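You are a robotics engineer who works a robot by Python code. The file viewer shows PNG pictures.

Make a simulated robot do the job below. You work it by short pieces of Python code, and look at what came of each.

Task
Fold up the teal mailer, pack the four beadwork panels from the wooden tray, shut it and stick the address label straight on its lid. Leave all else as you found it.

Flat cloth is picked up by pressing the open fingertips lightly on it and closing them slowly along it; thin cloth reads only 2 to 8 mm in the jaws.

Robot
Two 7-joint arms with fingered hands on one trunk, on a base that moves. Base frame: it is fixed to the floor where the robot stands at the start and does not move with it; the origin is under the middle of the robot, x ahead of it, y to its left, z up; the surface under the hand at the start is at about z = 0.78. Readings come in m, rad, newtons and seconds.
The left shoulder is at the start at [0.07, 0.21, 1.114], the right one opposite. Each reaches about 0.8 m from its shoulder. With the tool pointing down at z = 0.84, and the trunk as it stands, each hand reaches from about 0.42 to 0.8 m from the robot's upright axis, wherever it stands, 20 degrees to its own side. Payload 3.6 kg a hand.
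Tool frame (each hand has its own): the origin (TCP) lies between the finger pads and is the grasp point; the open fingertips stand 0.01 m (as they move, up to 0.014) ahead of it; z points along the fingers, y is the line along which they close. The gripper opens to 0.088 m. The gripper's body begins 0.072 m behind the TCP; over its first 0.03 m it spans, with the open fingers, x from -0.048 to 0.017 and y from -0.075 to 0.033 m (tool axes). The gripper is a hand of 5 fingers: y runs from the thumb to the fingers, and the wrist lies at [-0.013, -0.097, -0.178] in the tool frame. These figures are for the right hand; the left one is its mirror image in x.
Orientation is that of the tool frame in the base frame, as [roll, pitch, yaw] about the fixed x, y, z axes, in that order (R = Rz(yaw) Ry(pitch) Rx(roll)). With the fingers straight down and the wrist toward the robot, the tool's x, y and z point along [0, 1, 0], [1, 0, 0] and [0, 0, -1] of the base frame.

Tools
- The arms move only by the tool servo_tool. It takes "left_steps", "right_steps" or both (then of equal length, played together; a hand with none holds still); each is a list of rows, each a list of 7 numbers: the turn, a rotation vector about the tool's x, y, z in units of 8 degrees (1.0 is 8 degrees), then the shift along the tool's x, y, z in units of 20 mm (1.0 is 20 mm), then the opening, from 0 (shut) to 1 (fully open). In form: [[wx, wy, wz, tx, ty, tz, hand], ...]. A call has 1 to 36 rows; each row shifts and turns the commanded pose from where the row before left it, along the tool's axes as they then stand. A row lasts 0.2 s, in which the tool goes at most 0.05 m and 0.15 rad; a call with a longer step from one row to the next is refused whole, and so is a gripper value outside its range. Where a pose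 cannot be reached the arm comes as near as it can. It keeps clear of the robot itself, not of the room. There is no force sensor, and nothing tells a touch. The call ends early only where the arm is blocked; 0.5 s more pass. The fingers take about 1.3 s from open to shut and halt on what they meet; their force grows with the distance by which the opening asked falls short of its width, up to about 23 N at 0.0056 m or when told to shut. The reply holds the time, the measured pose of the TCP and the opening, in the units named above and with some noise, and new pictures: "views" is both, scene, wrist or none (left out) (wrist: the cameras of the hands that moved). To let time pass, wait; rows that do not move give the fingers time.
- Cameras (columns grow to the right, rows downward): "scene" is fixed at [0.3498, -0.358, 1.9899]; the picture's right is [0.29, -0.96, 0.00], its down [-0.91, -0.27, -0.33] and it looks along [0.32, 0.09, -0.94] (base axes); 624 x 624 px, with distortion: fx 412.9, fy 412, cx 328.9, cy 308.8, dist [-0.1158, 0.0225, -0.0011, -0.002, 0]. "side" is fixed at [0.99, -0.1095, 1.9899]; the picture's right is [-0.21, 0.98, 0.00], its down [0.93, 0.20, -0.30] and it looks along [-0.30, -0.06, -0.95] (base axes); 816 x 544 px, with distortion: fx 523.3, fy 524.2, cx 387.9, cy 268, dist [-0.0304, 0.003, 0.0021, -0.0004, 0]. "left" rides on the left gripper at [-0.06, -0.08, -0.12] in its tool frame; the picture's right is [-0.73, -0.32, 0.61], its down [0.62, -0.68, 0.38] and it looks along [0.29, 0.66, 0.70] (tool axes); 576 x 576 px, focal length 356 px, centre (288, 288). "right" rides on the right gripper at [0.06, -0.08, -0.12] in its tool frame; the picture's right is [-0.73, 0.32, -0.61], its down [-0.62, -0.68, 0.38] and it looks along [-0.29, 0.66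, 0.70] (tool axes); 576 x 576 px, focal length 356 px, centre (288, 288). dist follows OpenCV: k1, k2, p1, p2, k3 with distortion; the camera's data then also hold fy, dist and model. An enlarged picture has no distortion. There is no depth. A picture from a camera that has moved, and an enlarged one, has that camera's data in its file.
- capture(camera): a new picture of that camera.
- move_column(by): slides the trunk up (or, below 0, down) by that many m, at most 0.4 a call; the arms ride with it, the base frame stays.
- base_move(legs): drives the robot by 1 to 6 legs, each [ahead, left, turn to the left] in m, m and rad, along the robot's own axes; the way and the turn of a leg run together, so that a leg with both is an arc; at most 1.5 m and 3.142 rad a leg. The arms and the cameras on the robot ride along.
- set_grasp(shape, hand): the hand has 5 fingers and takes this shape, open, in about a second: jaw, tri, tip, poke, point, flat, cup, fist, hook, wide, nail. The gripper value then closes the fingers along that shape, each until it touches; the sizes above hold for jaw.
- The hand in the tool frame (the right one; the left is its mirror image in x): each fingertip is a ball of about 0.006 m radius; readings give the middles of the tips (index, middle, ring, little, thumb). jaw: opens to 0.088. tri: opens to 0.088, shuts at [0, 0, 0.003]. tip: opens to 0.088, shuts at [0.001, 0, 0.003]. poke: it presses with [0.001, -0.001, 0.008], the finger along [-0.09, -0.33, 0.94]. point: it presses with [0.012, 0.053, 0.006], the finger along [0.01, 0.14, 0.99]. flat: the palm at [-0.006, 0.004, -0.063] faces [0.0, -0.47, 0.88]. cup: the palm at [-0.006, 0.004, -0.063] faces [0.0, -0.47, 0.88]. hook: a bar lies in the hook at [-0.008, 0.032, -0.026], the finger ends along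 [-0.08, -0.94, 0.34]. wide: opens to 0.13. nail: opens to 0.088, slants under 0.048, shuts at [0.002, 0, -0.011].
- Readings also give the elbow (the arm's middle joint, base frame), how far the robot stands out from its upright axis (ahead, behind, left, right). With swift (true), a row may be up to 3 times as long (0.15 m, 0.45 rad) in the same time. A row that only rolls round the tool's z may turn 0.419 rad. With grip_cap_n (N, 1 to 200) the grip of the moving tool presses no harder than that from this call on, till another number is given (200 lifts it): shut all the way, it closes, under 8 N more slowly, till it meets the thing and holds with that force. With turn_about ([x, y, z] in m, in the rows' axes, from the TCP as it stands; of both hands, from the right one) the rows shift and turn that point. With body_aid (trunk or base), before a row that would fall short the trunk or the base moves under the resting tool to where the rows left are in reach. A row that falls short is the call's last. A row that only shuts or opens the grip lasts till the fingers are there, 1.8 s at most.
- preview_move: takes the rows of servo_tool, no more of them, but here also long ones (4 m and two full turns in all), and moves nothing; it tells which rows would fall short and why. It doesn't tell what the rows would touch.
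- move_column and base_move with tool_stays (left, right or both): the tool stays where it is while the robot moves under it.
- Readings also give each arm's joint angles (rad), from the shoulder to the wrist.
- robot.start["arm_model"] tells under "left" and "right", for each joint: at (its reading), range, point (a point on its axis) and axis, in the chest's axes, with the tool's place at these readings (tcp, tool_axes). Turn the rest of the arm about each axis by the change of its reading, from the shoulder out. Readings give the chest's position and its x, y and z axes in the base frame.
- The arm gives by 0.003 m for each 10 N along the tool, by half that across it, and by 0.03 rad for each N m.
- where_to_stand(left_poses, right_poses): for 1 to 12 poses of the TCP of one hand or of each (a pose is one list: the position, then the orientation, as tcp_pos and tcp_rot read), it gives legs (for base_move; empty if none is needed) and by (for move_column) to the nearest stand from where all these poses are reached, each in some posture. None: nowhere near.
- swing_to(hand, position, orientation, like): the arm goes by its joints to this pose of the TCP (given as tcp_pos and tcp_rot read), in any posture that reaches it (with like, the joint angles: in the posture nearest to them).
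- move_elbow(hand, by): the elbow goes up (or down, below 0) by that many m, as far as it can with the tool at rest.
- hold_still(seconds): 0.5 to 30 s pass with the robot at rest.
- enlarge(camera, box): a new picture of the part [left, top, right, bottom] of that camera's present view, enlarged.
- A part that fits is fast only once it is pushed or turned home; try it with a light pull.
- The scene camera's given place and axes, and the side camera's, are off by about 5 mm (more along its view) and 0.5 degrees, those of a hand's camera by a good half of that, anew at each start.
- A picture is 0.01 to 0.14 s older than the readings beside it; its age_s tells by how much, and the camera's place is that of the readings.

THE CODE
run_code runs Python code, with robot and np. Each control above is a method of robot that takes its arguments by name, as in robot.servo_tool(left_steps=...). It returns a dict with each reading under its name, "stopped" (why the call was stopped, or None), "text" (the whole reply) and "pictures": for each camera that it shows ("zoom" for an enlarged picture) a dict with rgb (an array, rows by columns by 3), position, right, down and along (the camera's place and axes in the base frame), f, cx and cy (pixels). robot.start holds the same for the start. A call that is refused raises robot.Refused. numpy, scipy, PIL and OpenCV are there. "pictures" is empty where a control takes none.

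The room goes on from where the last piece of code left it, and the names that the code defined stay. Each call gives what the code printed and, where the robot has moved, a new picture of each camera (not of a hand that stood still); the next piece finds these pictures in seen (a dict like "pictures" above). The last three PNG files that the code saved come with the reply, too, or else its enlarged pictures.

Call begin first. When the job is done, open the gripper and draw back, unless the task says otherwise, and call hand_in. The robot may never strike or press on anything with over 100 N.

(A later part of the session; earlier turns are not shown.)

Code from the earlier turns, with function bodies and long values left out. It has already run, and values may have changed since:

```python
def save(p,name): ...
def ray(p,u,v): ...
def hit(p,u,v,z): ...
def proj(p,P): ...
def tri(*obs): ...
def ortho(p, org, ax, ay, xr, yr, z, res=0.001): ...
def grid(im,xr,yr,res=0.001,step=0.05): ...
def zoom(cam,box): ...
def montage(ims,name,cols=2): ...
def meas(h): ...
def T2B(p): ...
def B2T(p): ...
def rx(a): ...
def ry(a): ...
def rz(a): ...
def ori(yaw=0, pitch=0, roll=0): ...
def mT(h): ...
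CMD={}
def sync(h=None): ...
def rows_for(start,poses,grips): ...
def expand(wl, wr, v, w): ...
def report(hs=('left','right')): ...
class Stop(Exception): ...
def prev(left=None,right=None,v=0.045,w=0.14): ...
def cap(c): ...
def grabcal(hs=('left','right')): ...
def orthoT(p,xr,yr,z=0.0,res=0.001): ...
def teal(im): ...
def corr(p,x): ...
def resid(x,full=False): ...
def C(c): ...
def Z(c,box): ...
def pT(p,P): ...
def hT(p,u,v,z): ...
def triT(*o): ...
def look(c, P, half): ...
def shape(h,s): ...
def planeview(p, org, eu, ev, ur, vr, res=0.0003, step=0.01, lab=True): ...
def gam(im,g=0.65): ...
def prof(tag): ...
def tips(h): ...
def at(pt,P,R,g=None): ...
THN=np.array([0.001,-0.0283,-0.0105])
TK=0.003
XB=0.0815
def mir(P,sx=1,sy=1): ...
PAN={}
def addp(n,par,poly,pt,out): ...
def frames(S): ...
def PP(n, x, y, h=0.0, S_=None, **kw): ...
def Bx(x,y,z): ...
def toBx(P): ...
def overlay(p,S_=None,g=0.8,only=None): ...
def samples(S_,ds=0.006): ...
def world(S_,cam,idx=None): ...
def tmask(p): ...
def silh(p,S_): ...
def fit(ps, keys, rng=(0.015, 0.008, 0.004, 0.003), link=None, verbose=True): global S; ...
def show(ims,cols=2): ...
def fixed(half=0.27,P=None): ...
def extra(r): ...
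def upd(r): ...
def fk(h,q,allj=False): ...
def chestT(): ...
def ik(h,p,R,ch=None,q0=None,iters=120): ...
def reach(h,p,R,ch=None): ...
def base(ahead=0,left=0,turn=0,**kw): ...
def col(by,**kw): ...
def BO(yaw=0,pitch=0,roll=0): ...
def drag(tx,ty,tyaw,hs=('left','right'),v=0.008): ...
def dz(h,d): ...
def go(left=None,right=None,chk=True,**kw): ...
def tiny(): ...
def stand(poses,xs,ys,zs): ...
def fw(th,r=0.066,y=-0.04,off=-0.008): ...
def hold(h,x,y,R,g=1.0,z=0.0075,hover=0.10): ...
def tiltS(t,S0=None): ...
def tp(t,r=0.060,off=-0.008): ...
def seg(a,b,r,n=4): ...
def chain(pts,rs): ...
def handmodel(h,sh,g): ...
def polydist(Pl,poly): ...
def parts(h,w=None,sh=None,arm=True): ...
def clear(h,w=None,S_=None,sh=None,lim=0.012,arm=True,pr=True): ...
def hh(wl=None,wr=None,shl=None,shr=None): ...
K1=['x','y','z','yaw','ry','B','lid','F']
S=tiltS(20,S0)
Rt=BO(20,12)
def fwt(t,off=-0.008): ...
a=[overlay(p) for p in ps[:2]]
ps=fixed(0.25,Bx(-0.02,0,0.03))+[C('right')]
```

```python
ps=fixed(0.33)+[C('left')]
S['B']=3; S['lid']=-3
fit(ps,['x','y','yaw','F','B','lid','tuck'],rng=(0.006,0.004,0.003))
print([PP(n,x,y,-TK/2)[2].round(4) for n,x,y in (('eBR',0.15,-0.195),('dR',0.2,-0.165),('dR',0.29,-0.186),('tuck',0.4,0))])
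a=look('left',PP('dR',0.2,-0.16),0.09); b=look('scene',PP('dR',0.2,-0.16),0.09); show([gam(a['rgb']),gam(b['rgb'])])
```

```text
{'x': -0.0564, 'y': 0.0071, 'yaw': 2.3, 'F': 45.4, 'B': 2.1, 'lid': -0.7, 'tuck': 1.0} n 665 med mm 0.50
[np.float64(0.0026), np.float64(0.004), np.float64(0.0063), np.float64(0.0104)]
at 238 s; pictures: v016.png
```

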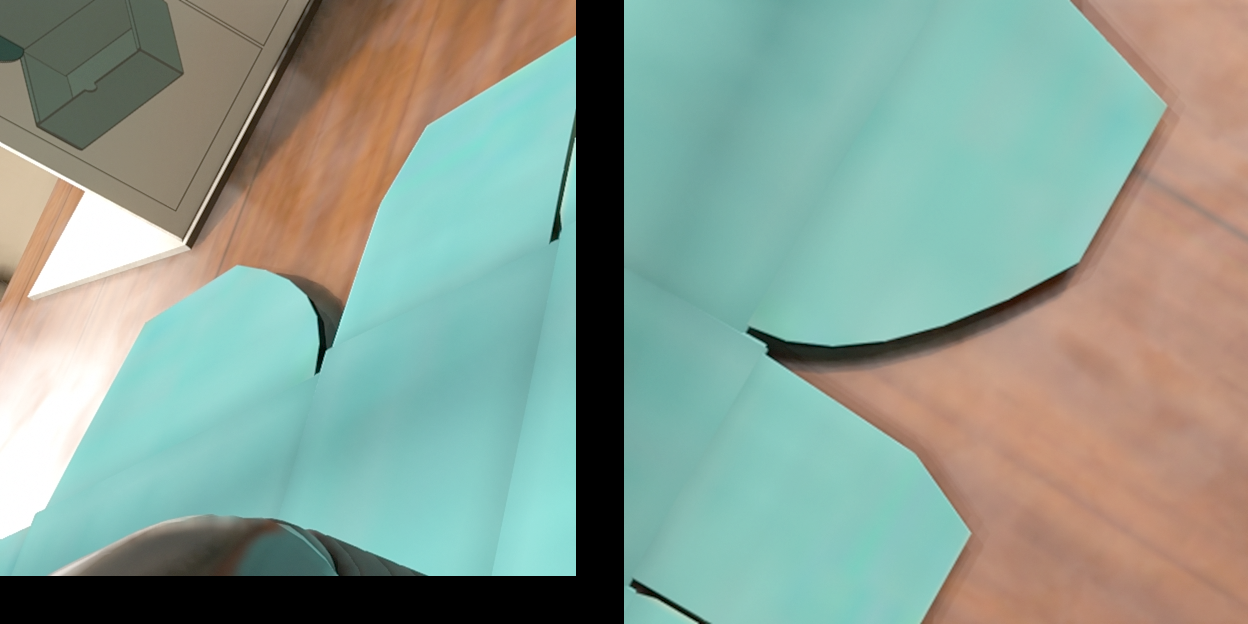

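```python
S.update(B=0,lid=0,tuck=0); S0=dict(S); S0['F']=46
cp,cR=chestT(); print(cp)
def armclear(h,w,S_,ch,q0=[1.5,0.6,-2.1,1.5,1.5,-0.6,0.3],sh='jaw'):
    q,e,m,el=ik(h,w[0],w[1],ch,q0,iters=50); M=parts(h,w,sh,arm=False); M['fore']=np.array(seg(M['wrist'][-1,:3],el,0.042,10)); F=frames(S_); o=[]
    for k in ('fore','cam','wrist','palm'):
        v=M[k]; o.append(min((round(1000*(polydist((v[:,:3]-F[n][1])@F[n][0],PAN[n]['poly'])-v[:,3]).min()),k,n) for n in PAN))
    return round(e,3),round(m,2),np.round(el,2),sorted(o)[:3]
Sx=tiltS(65,S0); Sx['F']=56
for (x,y,yaw) in ((0.125,0.03,-60),(0.125,0.12,-60),(0.125,0.12,-80),(0.13,0.15,-80),(0.13,0.15,-60)):
    for ch in ([-0.58,0.0,0.40],[-0.54,0.06,0.44]):
        print(x,y,yaw,ch,armclear('left',(Bx(x,y,0.012),BO(yaw,-1.3),0.7),Sx,(np.array(ch),np.eye(3))))
```

```text
[-0.5849  0.0058  0.3995]
0.125 0.03 -60 [-0.58, 0.0, 0.4] (np.float64(0.0), np.float64(0.57), array([-0.23,  0.23,  0.29]), [(-35, 'fore', 'eFL'), (-12, 'cam', 'base'), (1, 'wrist', 'F')])
0.125 0.03 -60 [-0.54, 0.06, 0.44] (np.float64(0.0), np.float64(0.52), array([-0.2 ,  0.28,  0.31]), [(-39, 'fore', 'eFL'), (-12, 'cam', 'base'), (1, 'wrist', 'F')])
0.125 0.12 -60 [-0.58, 0.0, 0.4] (np.float64(0.0), np.float64(0.63), array([-0.24,  0.3 ,  0.29]), [(-18, 'fore', 'eFL'), (-12, 'cam', 'oL'), (3, 'wrist', 'eFL')])
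0.125 0.12 -60 [-0.54, 0.06, 0.44] (np.float64(0.0), np.float64(0.77), array([-0.21,  0.35,  0.31]), [(-12, 'cam', 'oL'), (-12, 'fore', 'eFL'), (3, 'wrist', 'eFL')])
0.125 0.12 -80 [-0.58, 0.0, 0.4] (np.float64(0.006), np.float64(0.09), array([-0.22,  0.21,  0.3 ]), [(-19, 'fore', 'eFL'), (6, 'cam', 'oL'), (35, 'wrist', 'eFL')])
0.125 0.12 -80 [-0.54, 0.06, 0.44] (np.float64(0.0), np.float64(0.5), array([-0.2 ,  0.31,  0.3 ]), [(1, 'fore', 'eFL'), (6, 'cam', 'oL'), (35, 'wrist', 'eFL')])
0.13 0.15 -80 [-0.58, 0.0, 0.4] (np.float64(0.012), np.float64(0.28), array([-0.23,  0.25,  0.29]), [(8, 'fore', 'eFL'), (11, 'cam', 'iL'), (50, 'wrist', 'eFL')])
0.13 0.15 -80 [-0.54, 0.06, 0.44] (np.float64(0.0), np.float64(0.47), array([-0.2 ,  0.32,  0.3 ]), [(11, 'cam', 'iL'), (25, 'fore', 'eFL'), (50, 'wrist', 'eFL')])
0.13 0.15 -60 [-0.58, 0.0, 0.4] (np.float64(0.0), np.float64(0.58), array([-0.24,  0.31,  0.29]), [(-7, 'cam', 'oL'), (7, 'fore', 'eFL'), (20, 'wrist', 'eFL')])
0.13 0.15 -60 [-0.54, 0.06, 0.44] (np.float64(0.0), np.float64(0.77), array([-0.21,  0.37,  0.31]), [(-7, 'cam', 'oL'), (14, 'fore', 'eFL'), (20, 'wrist', 'eFL')])
at 238 s; pictures: none, as the robot has not moved
```

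```python
p=CMD['right'][0]
go(right=[(p+[-0.025,-0.01,0],),(p+[-0.02,-0.02,0.07],),([-0.14,-0.09,0.13],)],left=[dz('left',0.02),dz('left',0.10)],quiet=True)
cp=chestT()[0]; base(-0.545-cp[0],0.055-cp[1]); col(0.44-chestT()[0][2])
ps=fixed(0.33); S.update(F=46,B=0,lid=0,tuck=0,ry=0,z=0); fit(ps,['x','y','yaw'],rng=(0.006,0.003)); S0=dict(S)
hold('left',0.127,0.145,BO(-80,-1.3),g=0.7,z=0.0065)
Rt=BO(25,10)
def tp(t,r=0.060,off=-0.008): return PP('F',-XB-r,0.015,off,S_=tiltS(t,{**S0,'F':46}))
for t in (0,30,70):
    w=at(THN,tp(t),Rt,0.5); print(t,reach('right',*w[:2])[1:3]); hh(None,w); clear('right',w,tiltS(t,S0),arm=False)
Sx=tiltS(65,S0); Sx['F']=60; print([o for o in clear('left',None,Sx,lim=0.04,pr=False) if o[1] in('fore','cam','wrist','palm')]); tiny()
```

```text
[] None chest [-0.5456  0.0554  0.401 ]
[] None chest [-0.5446  0.0564  0.4386]
{'x': -0.0567, 'y': 0.007, 'yaw': 2.4} n 534 med mm 0.60
left p [0.0648 0.1588 0.012 ] err mm [0.5 1.7 5.5] deg [-1.  -0.7 -0.2] w 0.0611 q [ 1.15  0.28 -1.62  0.6   2.17 -0.88 -1.38]
0 (np.float64(1.0839910616747304e-09), np.float64(0.3306520883523014))
hands [(186, 'palm', 'f0'), (188, 'cam', 'f0'), (188, 'f0', 'f0')]
right th/F:-2
30 (np.float64(1.0827437358517888e-06), np.float64(0.2887622290232117))
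hands [(163, 'cam', 'f0'), (166, 'palm', 'f0'), (172, 'f0', 'f0')]
right th/F:0
70 (np.float64(1.0454319124306069e-06), np.float64(0.502348211412905))
hands [(149, 'wrist', 'f0'), (151, 'palm', 'f0'), (159, 'f0', 'f0')]
right th/F:0 f1/F:1 f2/F:9
[(7, 'cam', 'iL'), (8, 'cam', 'bL'), (10, 'cam', 'oL'), (21, 'cam', 'eFL'), (23, 'fore', 'eFL')]
at 248 s; pictures: scene, right, left, side, t017.png
```

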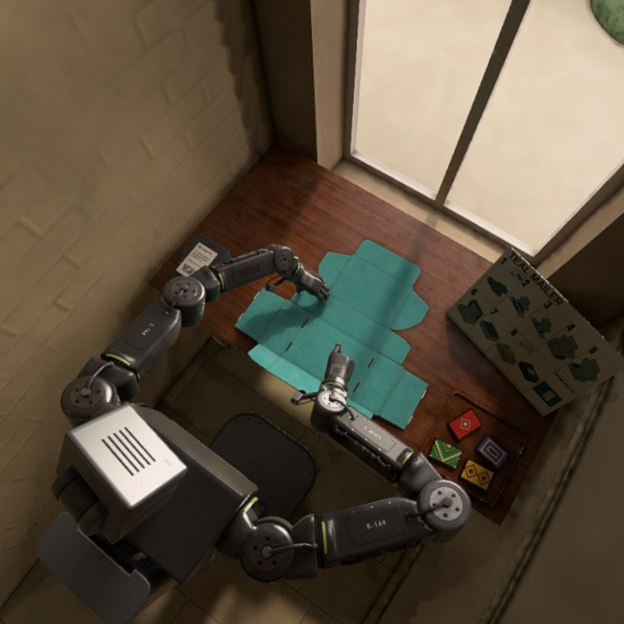

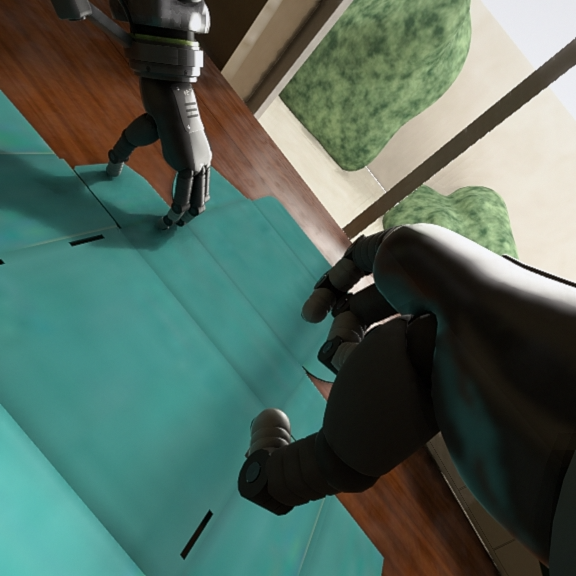

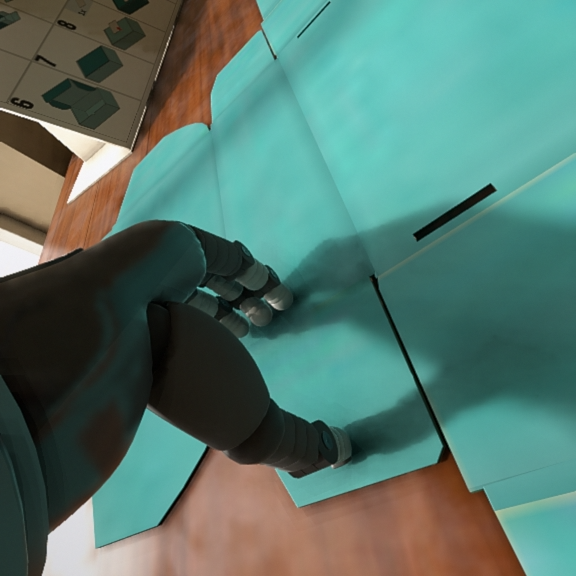

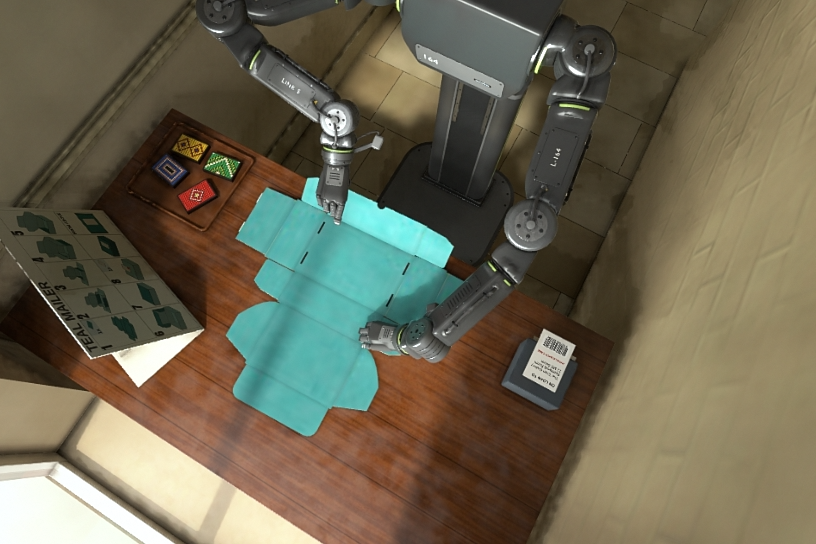

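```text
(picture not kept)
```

```python
def tp(t,r=0.064,off=-0.008): return PP('F',-XB-r,0.018,off,S_=tiltS(t,{**S0,'F':46}))
P0=tp(0,off=-0.013)
go(right=[at(THN,P0+[-0.03,-0.01,0.06],Rt),at(THN,P0+[-0.03,-0.01,0.0],Rt)]); sync('right')
go(right=[at(THN,P0,Rt)]+[at(THN,tp(t),Rt) for t in range(0,51,5)],v=0.008)
S=tiltS(46,S0); S['F']=55; ps=fixed(0.3,Bx(0.05,0,0.05)); fit(ps,K1,rng=(0.015,0.01,0.005,0.003))
if abs(S['yaw']-S0['yaw'])<4 and S['ry']>38:
    go(right=[at(THN,tp(t),Rt) for t in (55,60,65,69)],v=0.008)
    S=tiltS(63,S0); S['F']=57; ps=fixed(0.3,Bx(0.05,0,0.05)); fit(ps,K1,rng=(0.015,0.01,0.005,0.003))
show([overlay(p) for p in ps])
```

```text
right p [-0.1978  0.021   0.0341] err mm [-2.  -1.2  1. ] deg [-0.2 -0.1 -0.1] w 0.0439 q [ 1.08  0.62 -2.08  2.21 -0.14 -1.21  1.67]
right p [-0.055   0.0381  0.1854] err mm [ 0.2  1.3 -0. ] deg [0.2 0.2 0.2] w 0.0439 q [ 1.53  0.61 -1.86  2.07  0.56 -0.98  1.37]
{'x': -0.0295, 'y': 0.0043, 'z': 0.0556, 'yaw': 3.8, 'ry': 43.7, 'B': 42.2, 'lid': 1.9, 'F': 58.9} n 516 med mm 0.43
right p [0.0125 0.0409 0.2103] err mm [0.2 1.4 0.7] deg [0.2 0.3 0.1] w 0.0439 q [ 1.61  0.55 -1.85  1.83  0.76 -0.83  1.19]
{'x': -0.007, 'y': 0.0029, 'z': 0.0705, 'yaw': 5.2, 'ry': 60.9, 'B': 59.5, 'lid': 1.8, 'F': 56.3} n 513 med mm 0.37
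at 261 s; pictures: scene, right, side, v018.png
```

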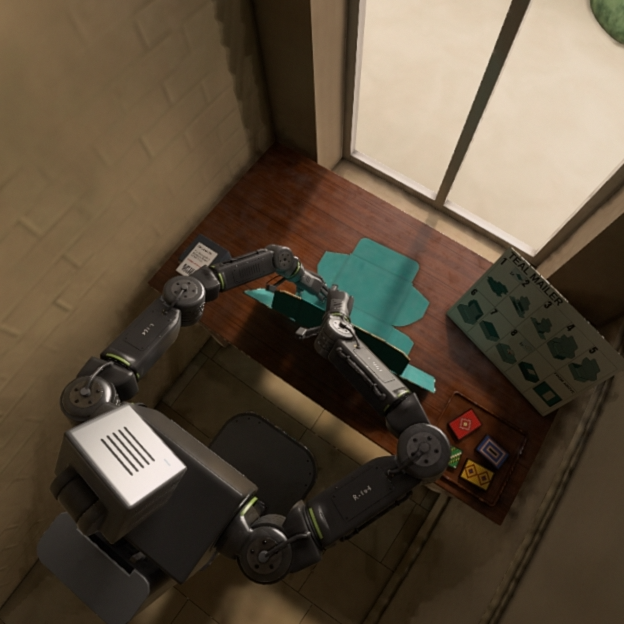

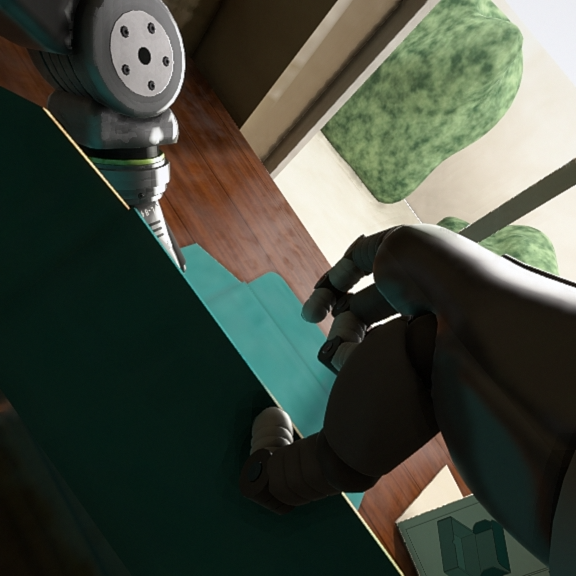

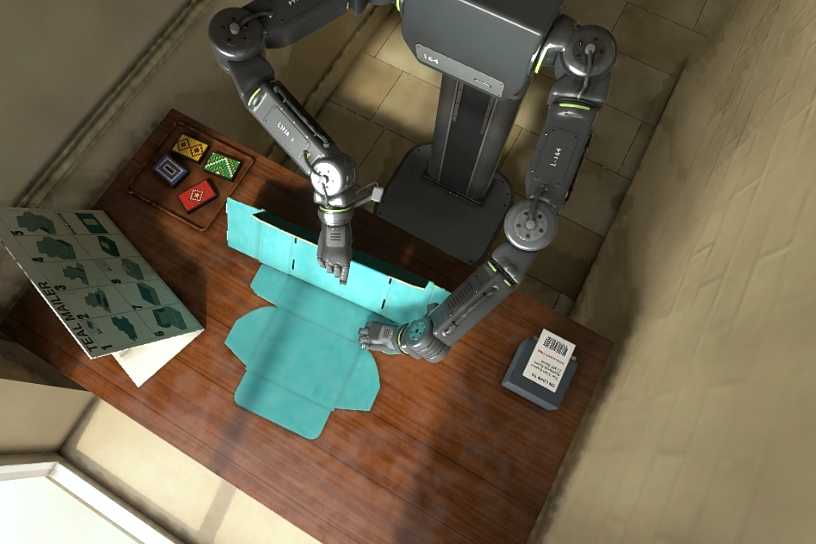

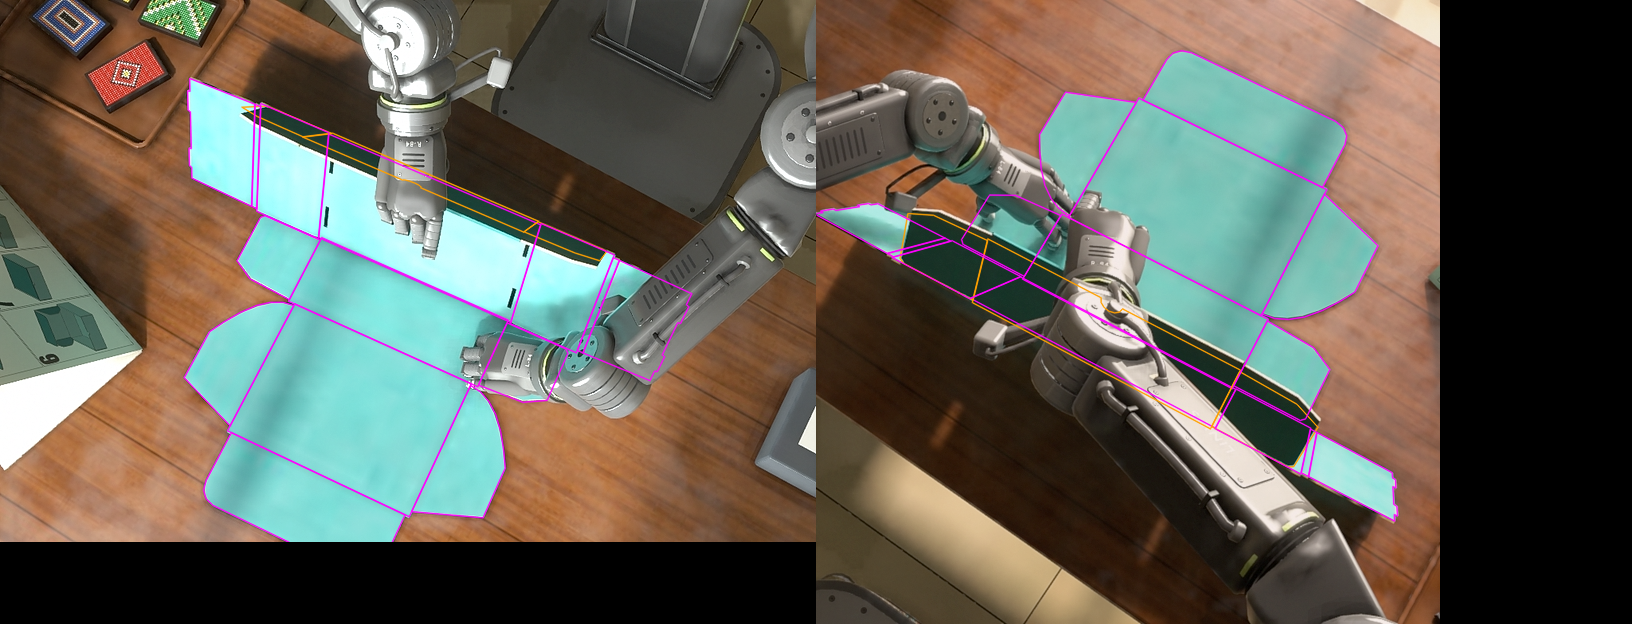

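```python
S0.update(x=S['x']-XB*(1-np.cos(np.radians(S['ry'])))*np.cos(np.radians(S['yaw'])),y=S['y']-XB*(1-np.cos(np.radians(S['ry'])))*np.sin(np.radians(S['yaw'])),yaw=S['yaw']); print(S0['x'],S0['y'])
go(right=[at(THN,tp(t),Rt) for t in (60,50,40,30,20,12,6,3)],v=0.01)
S=tiltS(10,S0); S['F']=46; ps=fixed(0.3,Bx(0.05,0,0.05))+[C('right')]; fit(ps,K1,rng=(0.015,0.01,0.005,0.003)); show([overlay(p) for p in ps[:2]])
```

```text
-0.048700624520797 -0.0008871740561331521
right p [-0.1516  0.019   0.045 ] err mm [ 0.7  0.8 -2.7] deg [0.3 0.2 0.1] w 0.0443 q [ 1.15  0.65 -2.01  2.14 -0.02 -1.08  1.6 ]
{'x': -0.0481, 'y': -0.001, 'z': 0.0147, 'yaw': 5.2, 'ry': 10.0, 'B': 8.0, 'lid': 2.7, 'F': 43.9} n 551 med mm 0.53
at 268 s; pictures: scene, right, side, v019.png
```

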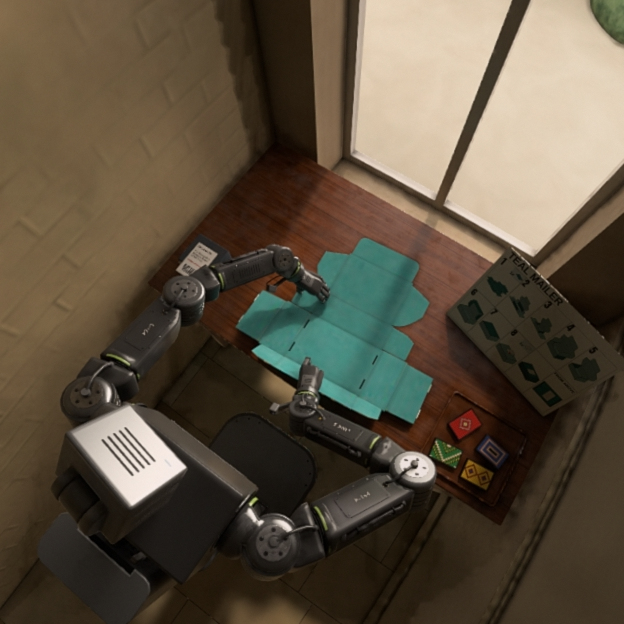

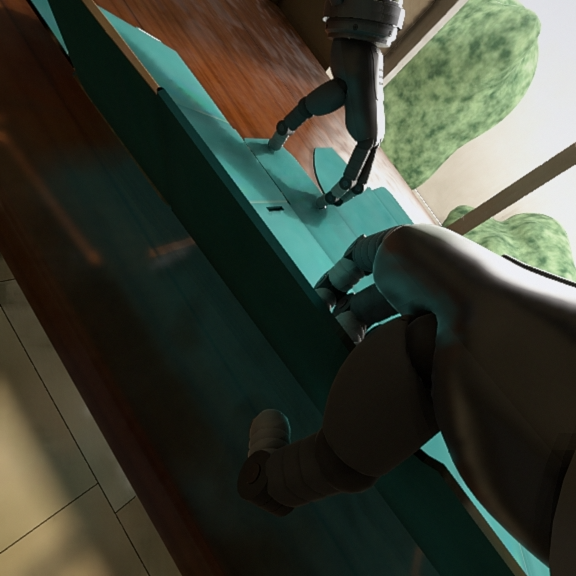

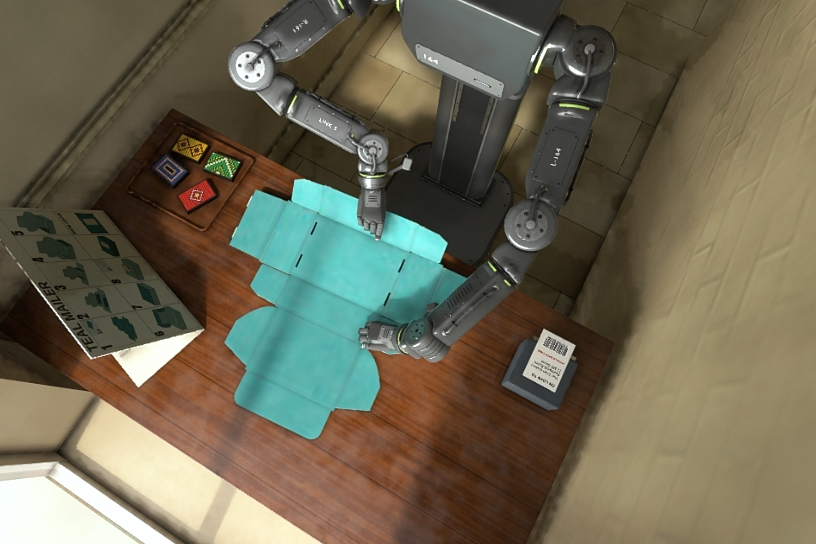

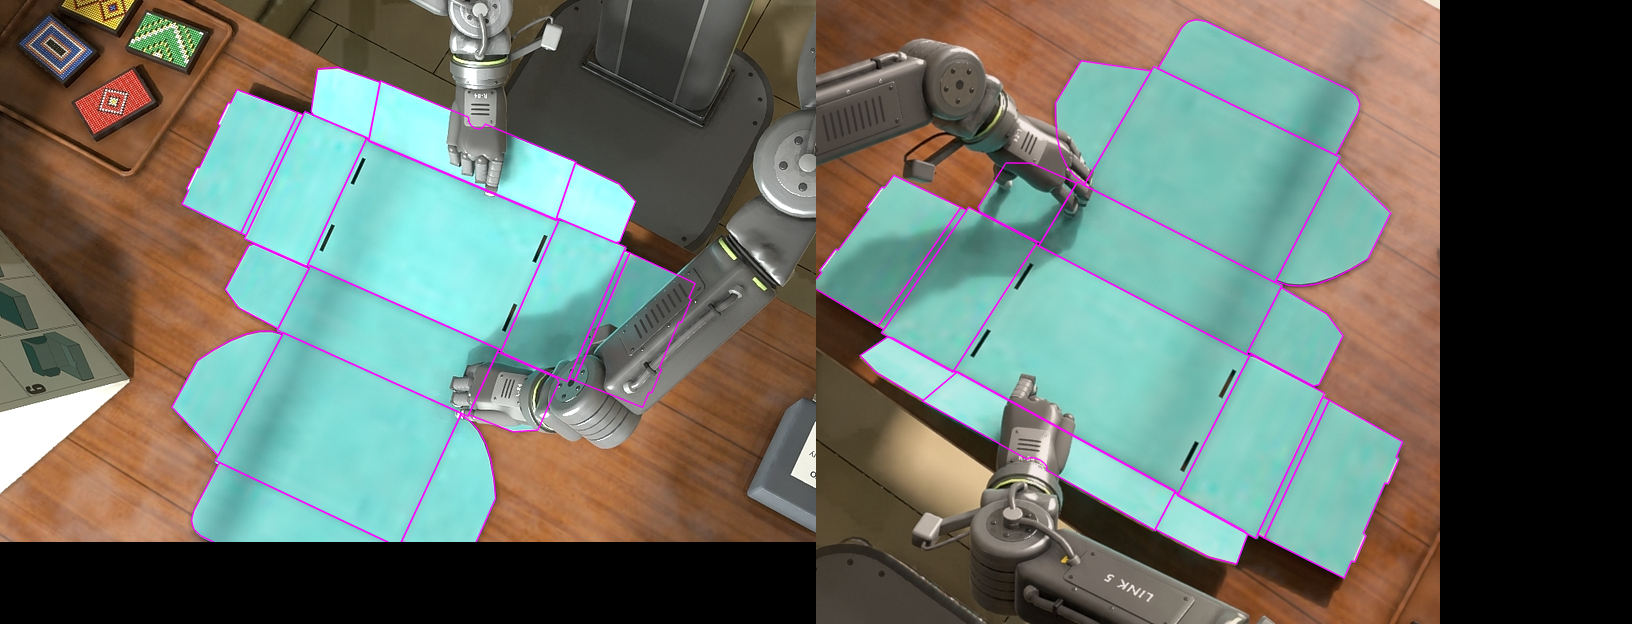

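```python
p=CMD['right'][0]
go(right=[(p+[-0.012,0,0.012],),(p+[-0.03,-0.005,0.03],),(p+[-0.03,-0.02,0.10],),([-0.13,-0.12,0.16],)],v=0.012,quiet=True)
ps=fixed(0.3,Bx(0.05,0,0.05)); fit(ps,K1,rng=(0.01,0.005,0.003))
go(left=[dz('left',0.015),dz('left',0.11)],v=0.01,quiet=True)
ps=fixed(0.3,Bx(0.05,0,0.05)); S1=dict(S); fit(ps,K1,rng=(0.02,0.015,0.01,0.005,0.003)); a=[overlay(p) for p in ps]
S.update(x=S0['x'],y=S0['y'],z=0,ry=0)
hold('left',0.0,0.05,BO(-55,-1.3),g=0.8,z=0.0075)
S.update(B=10,lid=0); ps=fixed(0.33)+[C('left')]; fit(ps,['x','y','yaw','F','B','lid','tuck'],rng=(0.015,0.01,0.005,0.003)); show(a+[overlay(p) for p in ps[1:]])
```

```text
{'x': -0.0482, 'y': -0.001, 'z': 0.0131, 'yaw': 5.2, 'ry': 9.9, 'B': 8.7, 'lid': 1.9, 'F': 40.6} n 475 med mm 0.47
{'x': -0.0484, 'y': -0.001, 'z': 0.0129, 'yaw': 5.2, 'ry': 9.5, 'B': 8.2, 'lid': 1.9, 'F': 40.8} n 495 med mm 0.50
left p [-0.0517  0.0476  0.0127] err mm [ 1.5 -1.4  5.2] deg [-0.3 -0.6  0. ] w 0.0698 q [ 1.32  0.38 -2.05  1.55  0.74 -0.49  0.87]
{'x': -0.0496, 'y': -0.001, 'yaw': 5.2, 'F': 40.6, 'B': 9.1, 'lid': -0.3, 'tuck': 1.0} n 639 med mm 0.42
at 280 s; pictures: scene, right, left, side, v020.png
```

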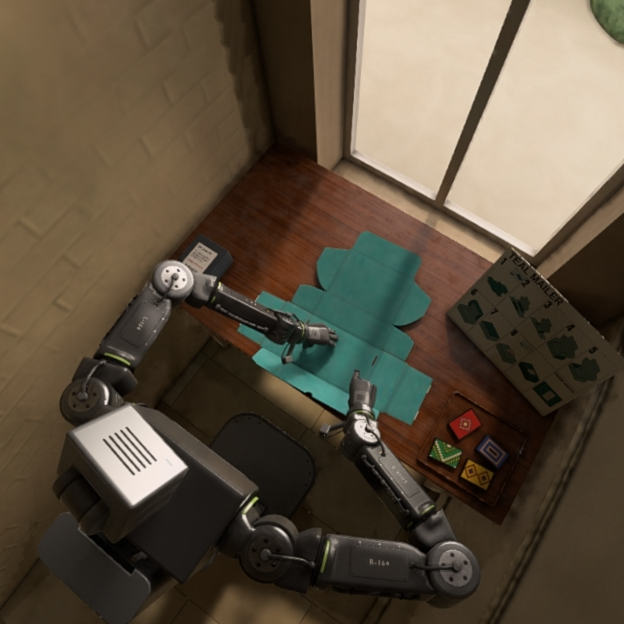

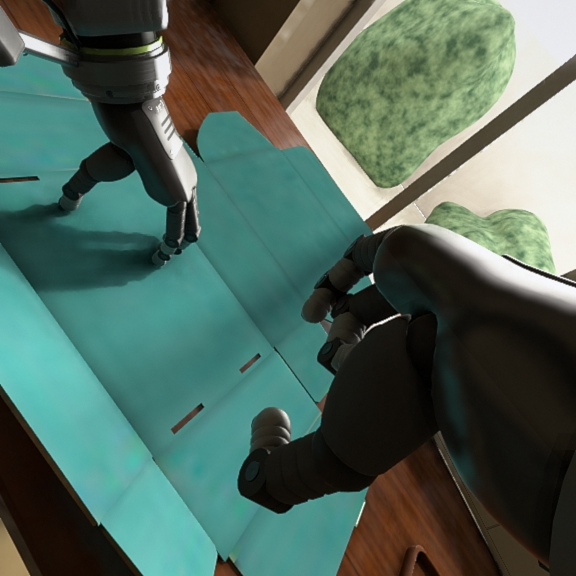

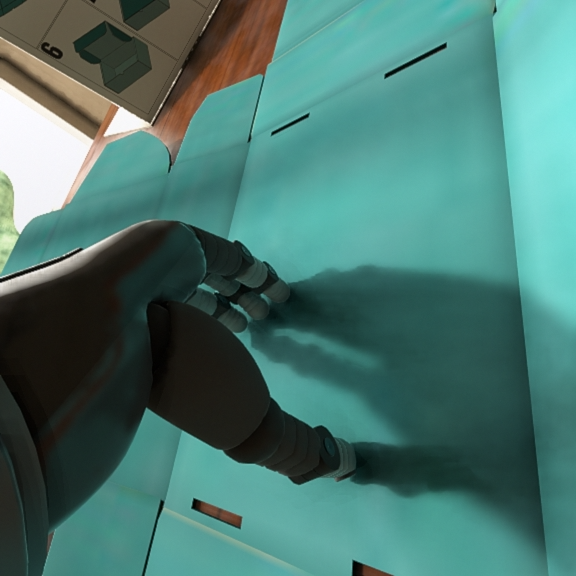

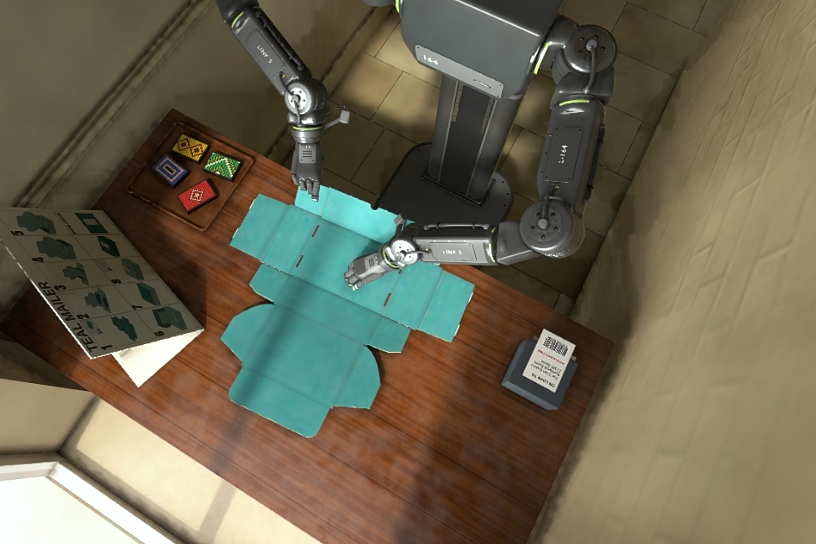

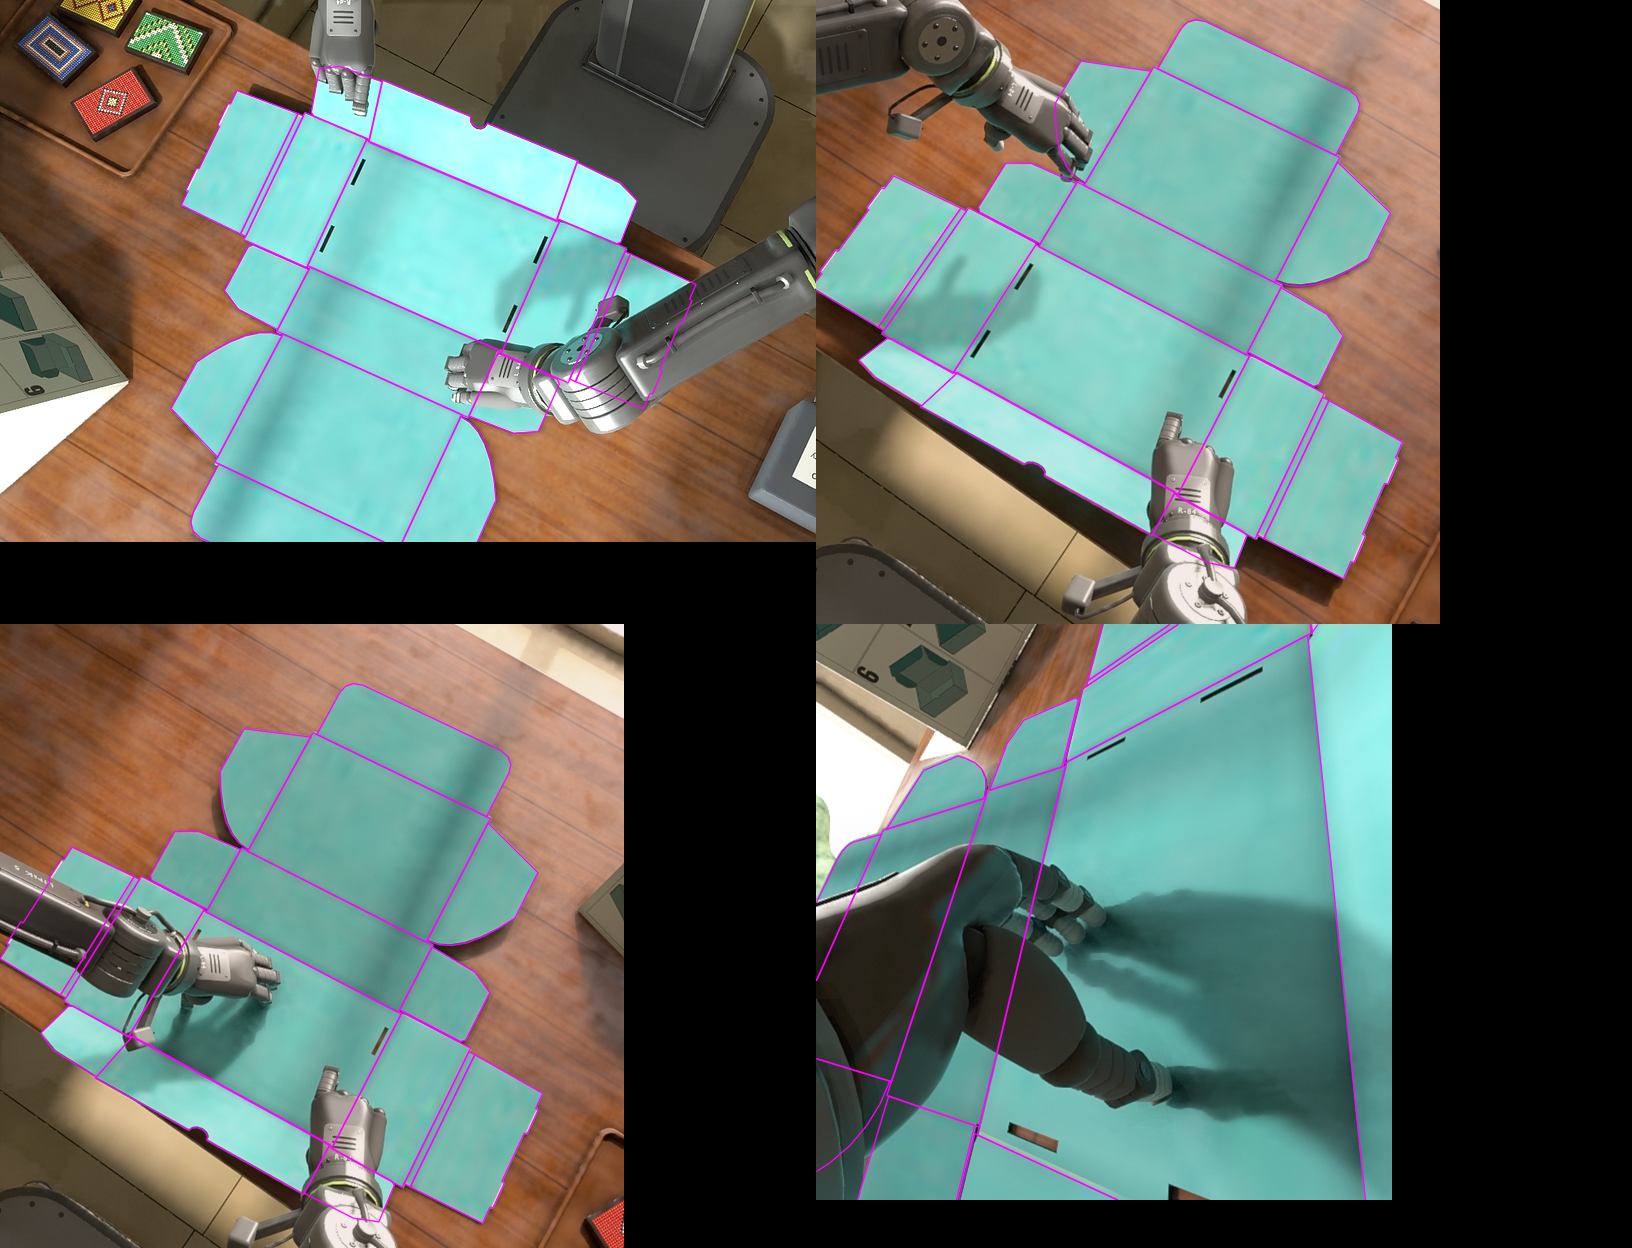

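```python
IDN=np.array([0.001,0.0283,-0.0105])
Ri=BO(25,-8)
def fwi(t,r=0.07,off=0.008): return at(IDN,fw(t,r,-0.07,off),Ri,0.5)
for t in (50,30,10): clear('right',fwi(t),{**S,'F':t}); print(reach('right',*fwi(t)[:2])[1:3])
w=fwi(55); go(right=[(w[0]+[0,0,0.05],w[1]),w]+[fwi(t) for t in (45,35,25,15,10)],v=0.01)
S['F']=10; ps=fixed(0.25,Bx(-0.02,0,0.03)); fit(ps,['F'],rng=(0.01,0.005,0.003))
go(right=[fwi(t) for t in (20,30,40,50,58)],v=0.008)
S['F']=32; ps=fixed(0.25,Bx(-0.02,0,0.03)); fit(ps,['F'],rng=(0.02,0.01,0.005,0.003)); show([overlay(p) for p in ps])
```

```text
right f0/F:0 f1/F:5 f2/F:10
(np.float64(5.56855535613189e-07), np.float64(0.24656810243296157))
right f0/F:0 f1/F:10
(np.float64(5.445559983471865e-07), np.float64(0.23854986077734042))
right f0/F:0
(np.float64(5.694747156407511e-07), np.float64(0.27040336406679666))
right p [-0.2158 -0.0977  0.0131] err mm [ 0.9  2.1 -2. ] deg [-0.1  0.1  0.2] w 0.0427 q [ 1.23  0.96 -2.15  2.23  0.24 -0.88  1.33]
{'F': 9.0} n 383 med mm 0.46
right p [-0.1777 -0.0945  0.058 ] err mm [ 1.9  2.  -0.6] deg [-0.1  0.1  0.2] w 0.0435 q [ 1.39  0.95 -2.13  2.24  0.46 -0.86  1.22]
{'F': 20.2} n 377 med mm 0.44
at 287 s; pictures: scene, right, side, v021.png
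```

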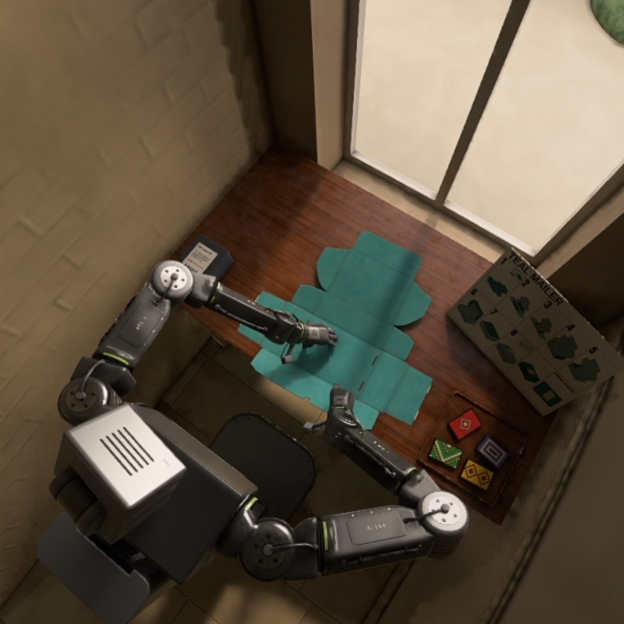

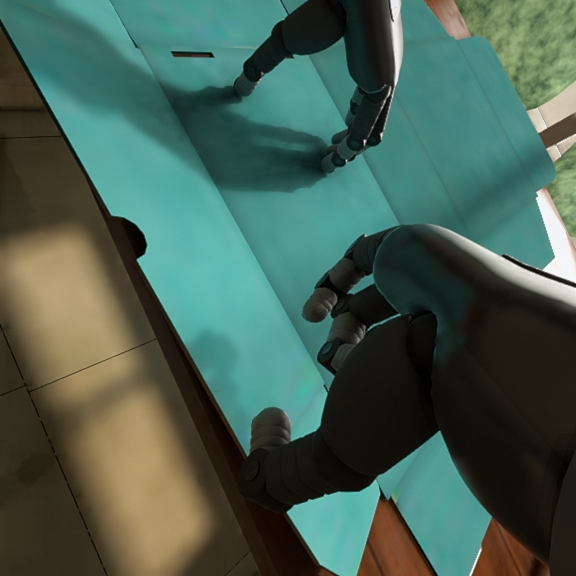

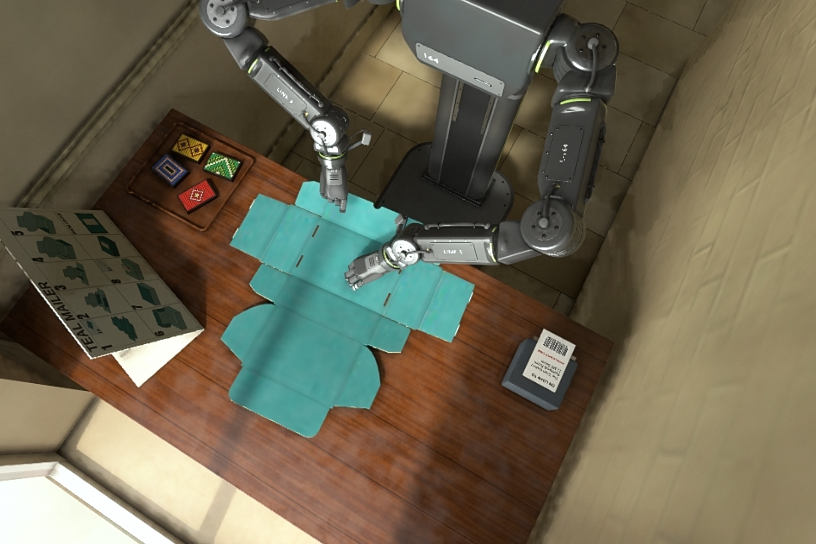

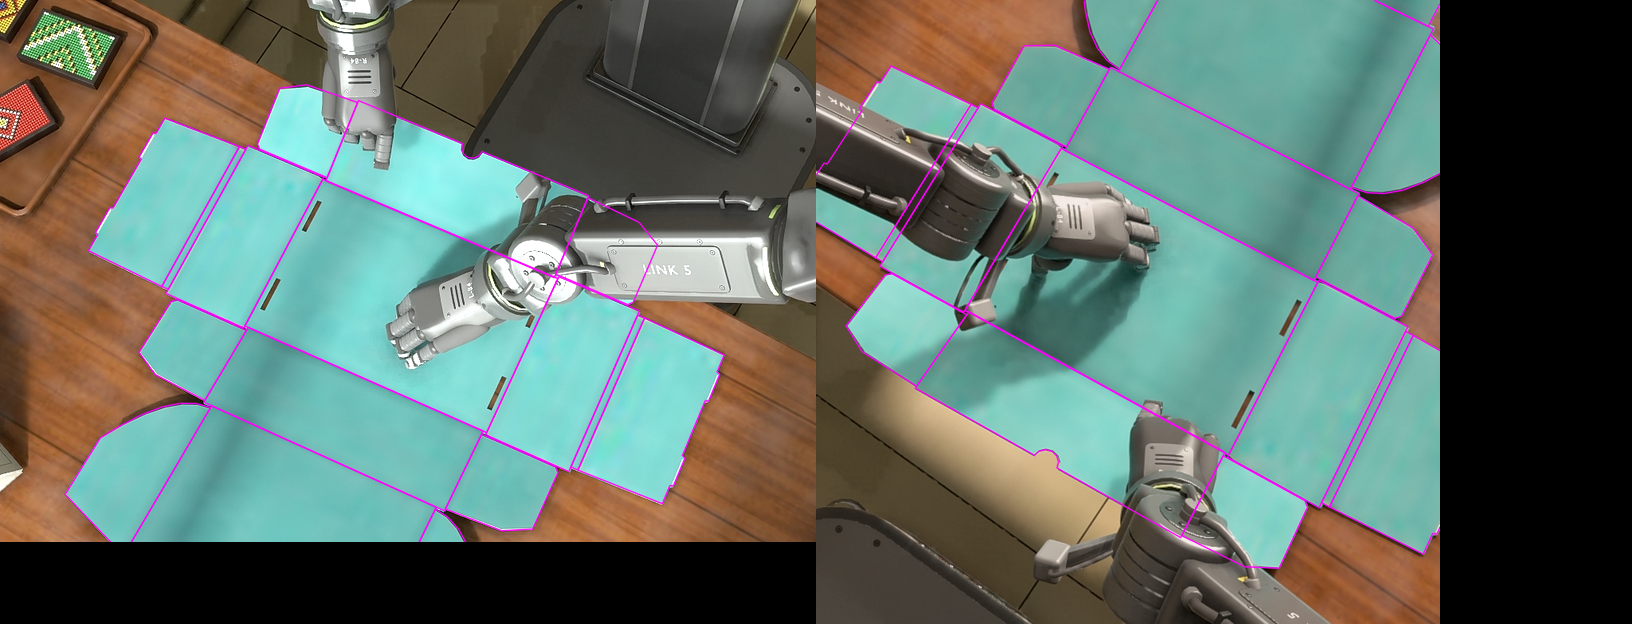

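```python
go(right=[dz('right',0.05)],left=[dz('left',0.035)],quiet=True)
hold('left',0.04,0.04,BO(-78,-1.3),g=0.8,z=0.007,hover=0.045)
S['F']=20; ps=fixed(0.33); fit(ps,['x','y','yaw','F','B'],rng=(0.01,0.005,0.003))
def fwt(t,off=-0.008,r=0.066,y=-0.065): return at(THN,fw(t,r,y,off),BO(10,np.interp(t,[100,150],[12,5])),0.5)
for t in (15,60,100,125,152):
    w=fwt(t); print(t,reach('right',*w[:2])[1:3]); clear('right',w,{**S,'F':t},arm=False); hh(None,w); print([o for o in clear('left',None,{**S,'F':t},lim=0.02,pr=False) if o[2] in('F','eFL')])
tiny()
```

```text
left p [-0.0133  0.0422  0.0129] err mm [ 0.1 -0.2  5.9] deg [-0.4 -0.2 -0.2] w 0.07 q [ 1.29  0.3  -1.96  1.21  1.85 -0.46 -0.57]
{'x': -0.0496, 'y': -0.0011, 'yaw': 5.2, 'F': 20.7, 'B': 10.9} n 563 med mm 0.36
15 (np.float64(1.4224864448701737e-09), np.float64(0.3779655413732548))
right th/F:-4 th/table:4 f0/F:10 f1/F:11
hands [(116, 'f0', 'f0'), (121, 'palm', 'f0'), (129, 'f1', 'f0')]
[]
60 (np.float64(9.532030767592305e-10), np.float64(0.3097088106670487))
right th/F:0
hands [(97, 'palm', 'f0'), (99, 'f0', 'f0'), (112, 'f1', 'f0')]
[]
100 (np.float64(7.589067040831903e-07), np.float64(0.3951575791855839))
right th/F:0 f1/F:7 f2/F:10
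hands [(69, 'f0', 'f0'), (70, 'palm', 'f0'), (81, 'f1', 'f0')]
[]
125 (np.float64(8.226594885602813e-07), np.float64(0.4446451508191027))
right th/F:0 f1/F:6 f2/F:10
hands [(49, 'f0', 'f0'), (55, 'palm', 'f0'), (58, 'f1', 'f0')]
[]
152 (np.float64(8.794865779134759e-07), np.float64(0.5059036715913967))
right th/F:0 f1/F:11
hands [(34, 'f0', 'f0'), (40, 'f1', 'f0'), (47, 'f2', 'f0')]
[]
at 292 s; pictures: scene, right, left, side, t022.png
```

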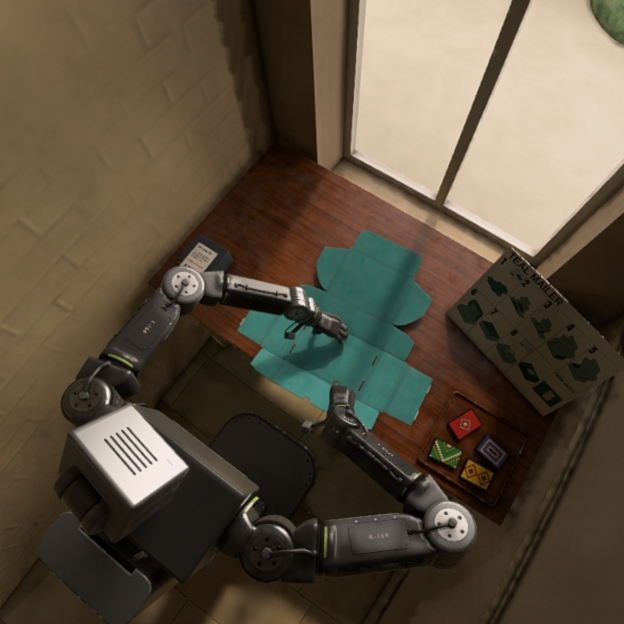

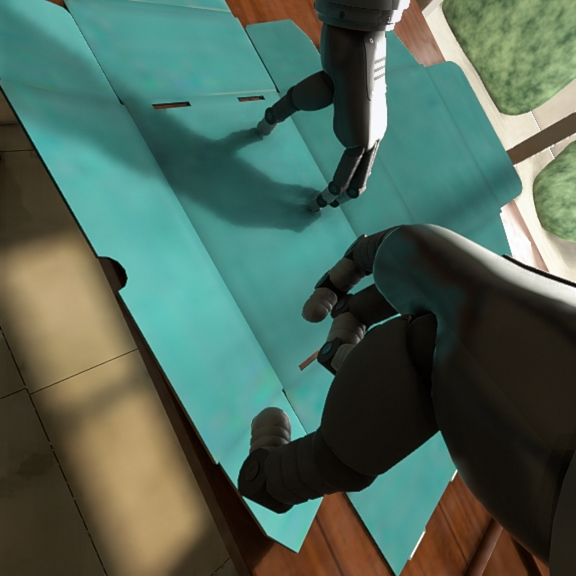

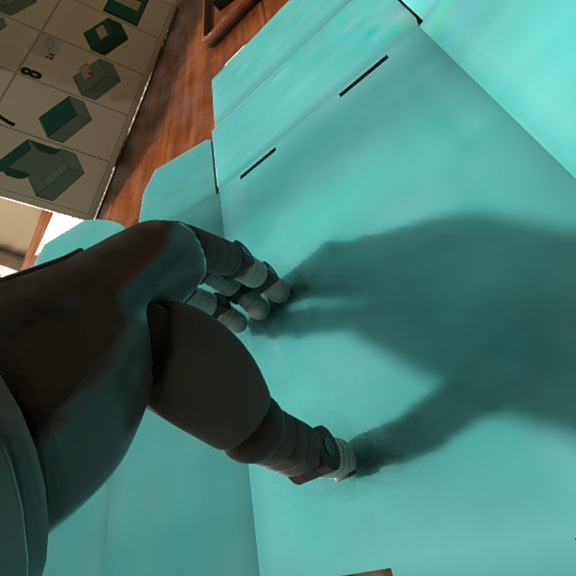

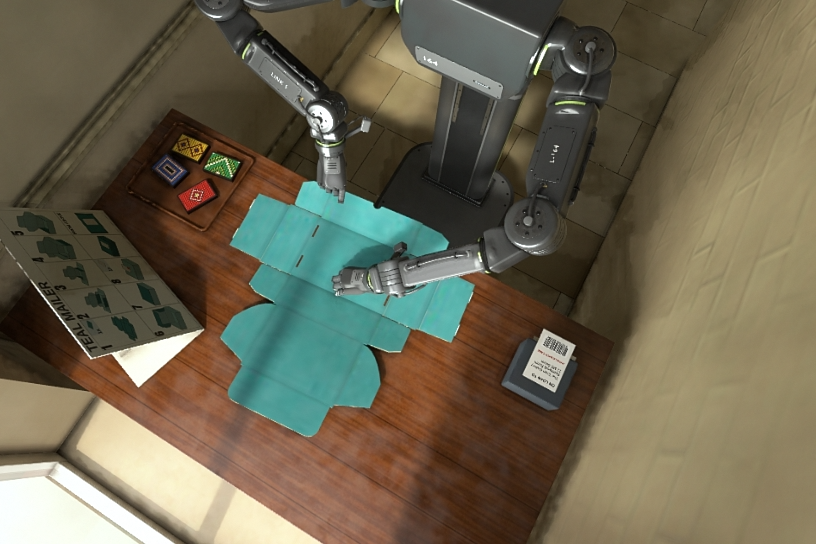

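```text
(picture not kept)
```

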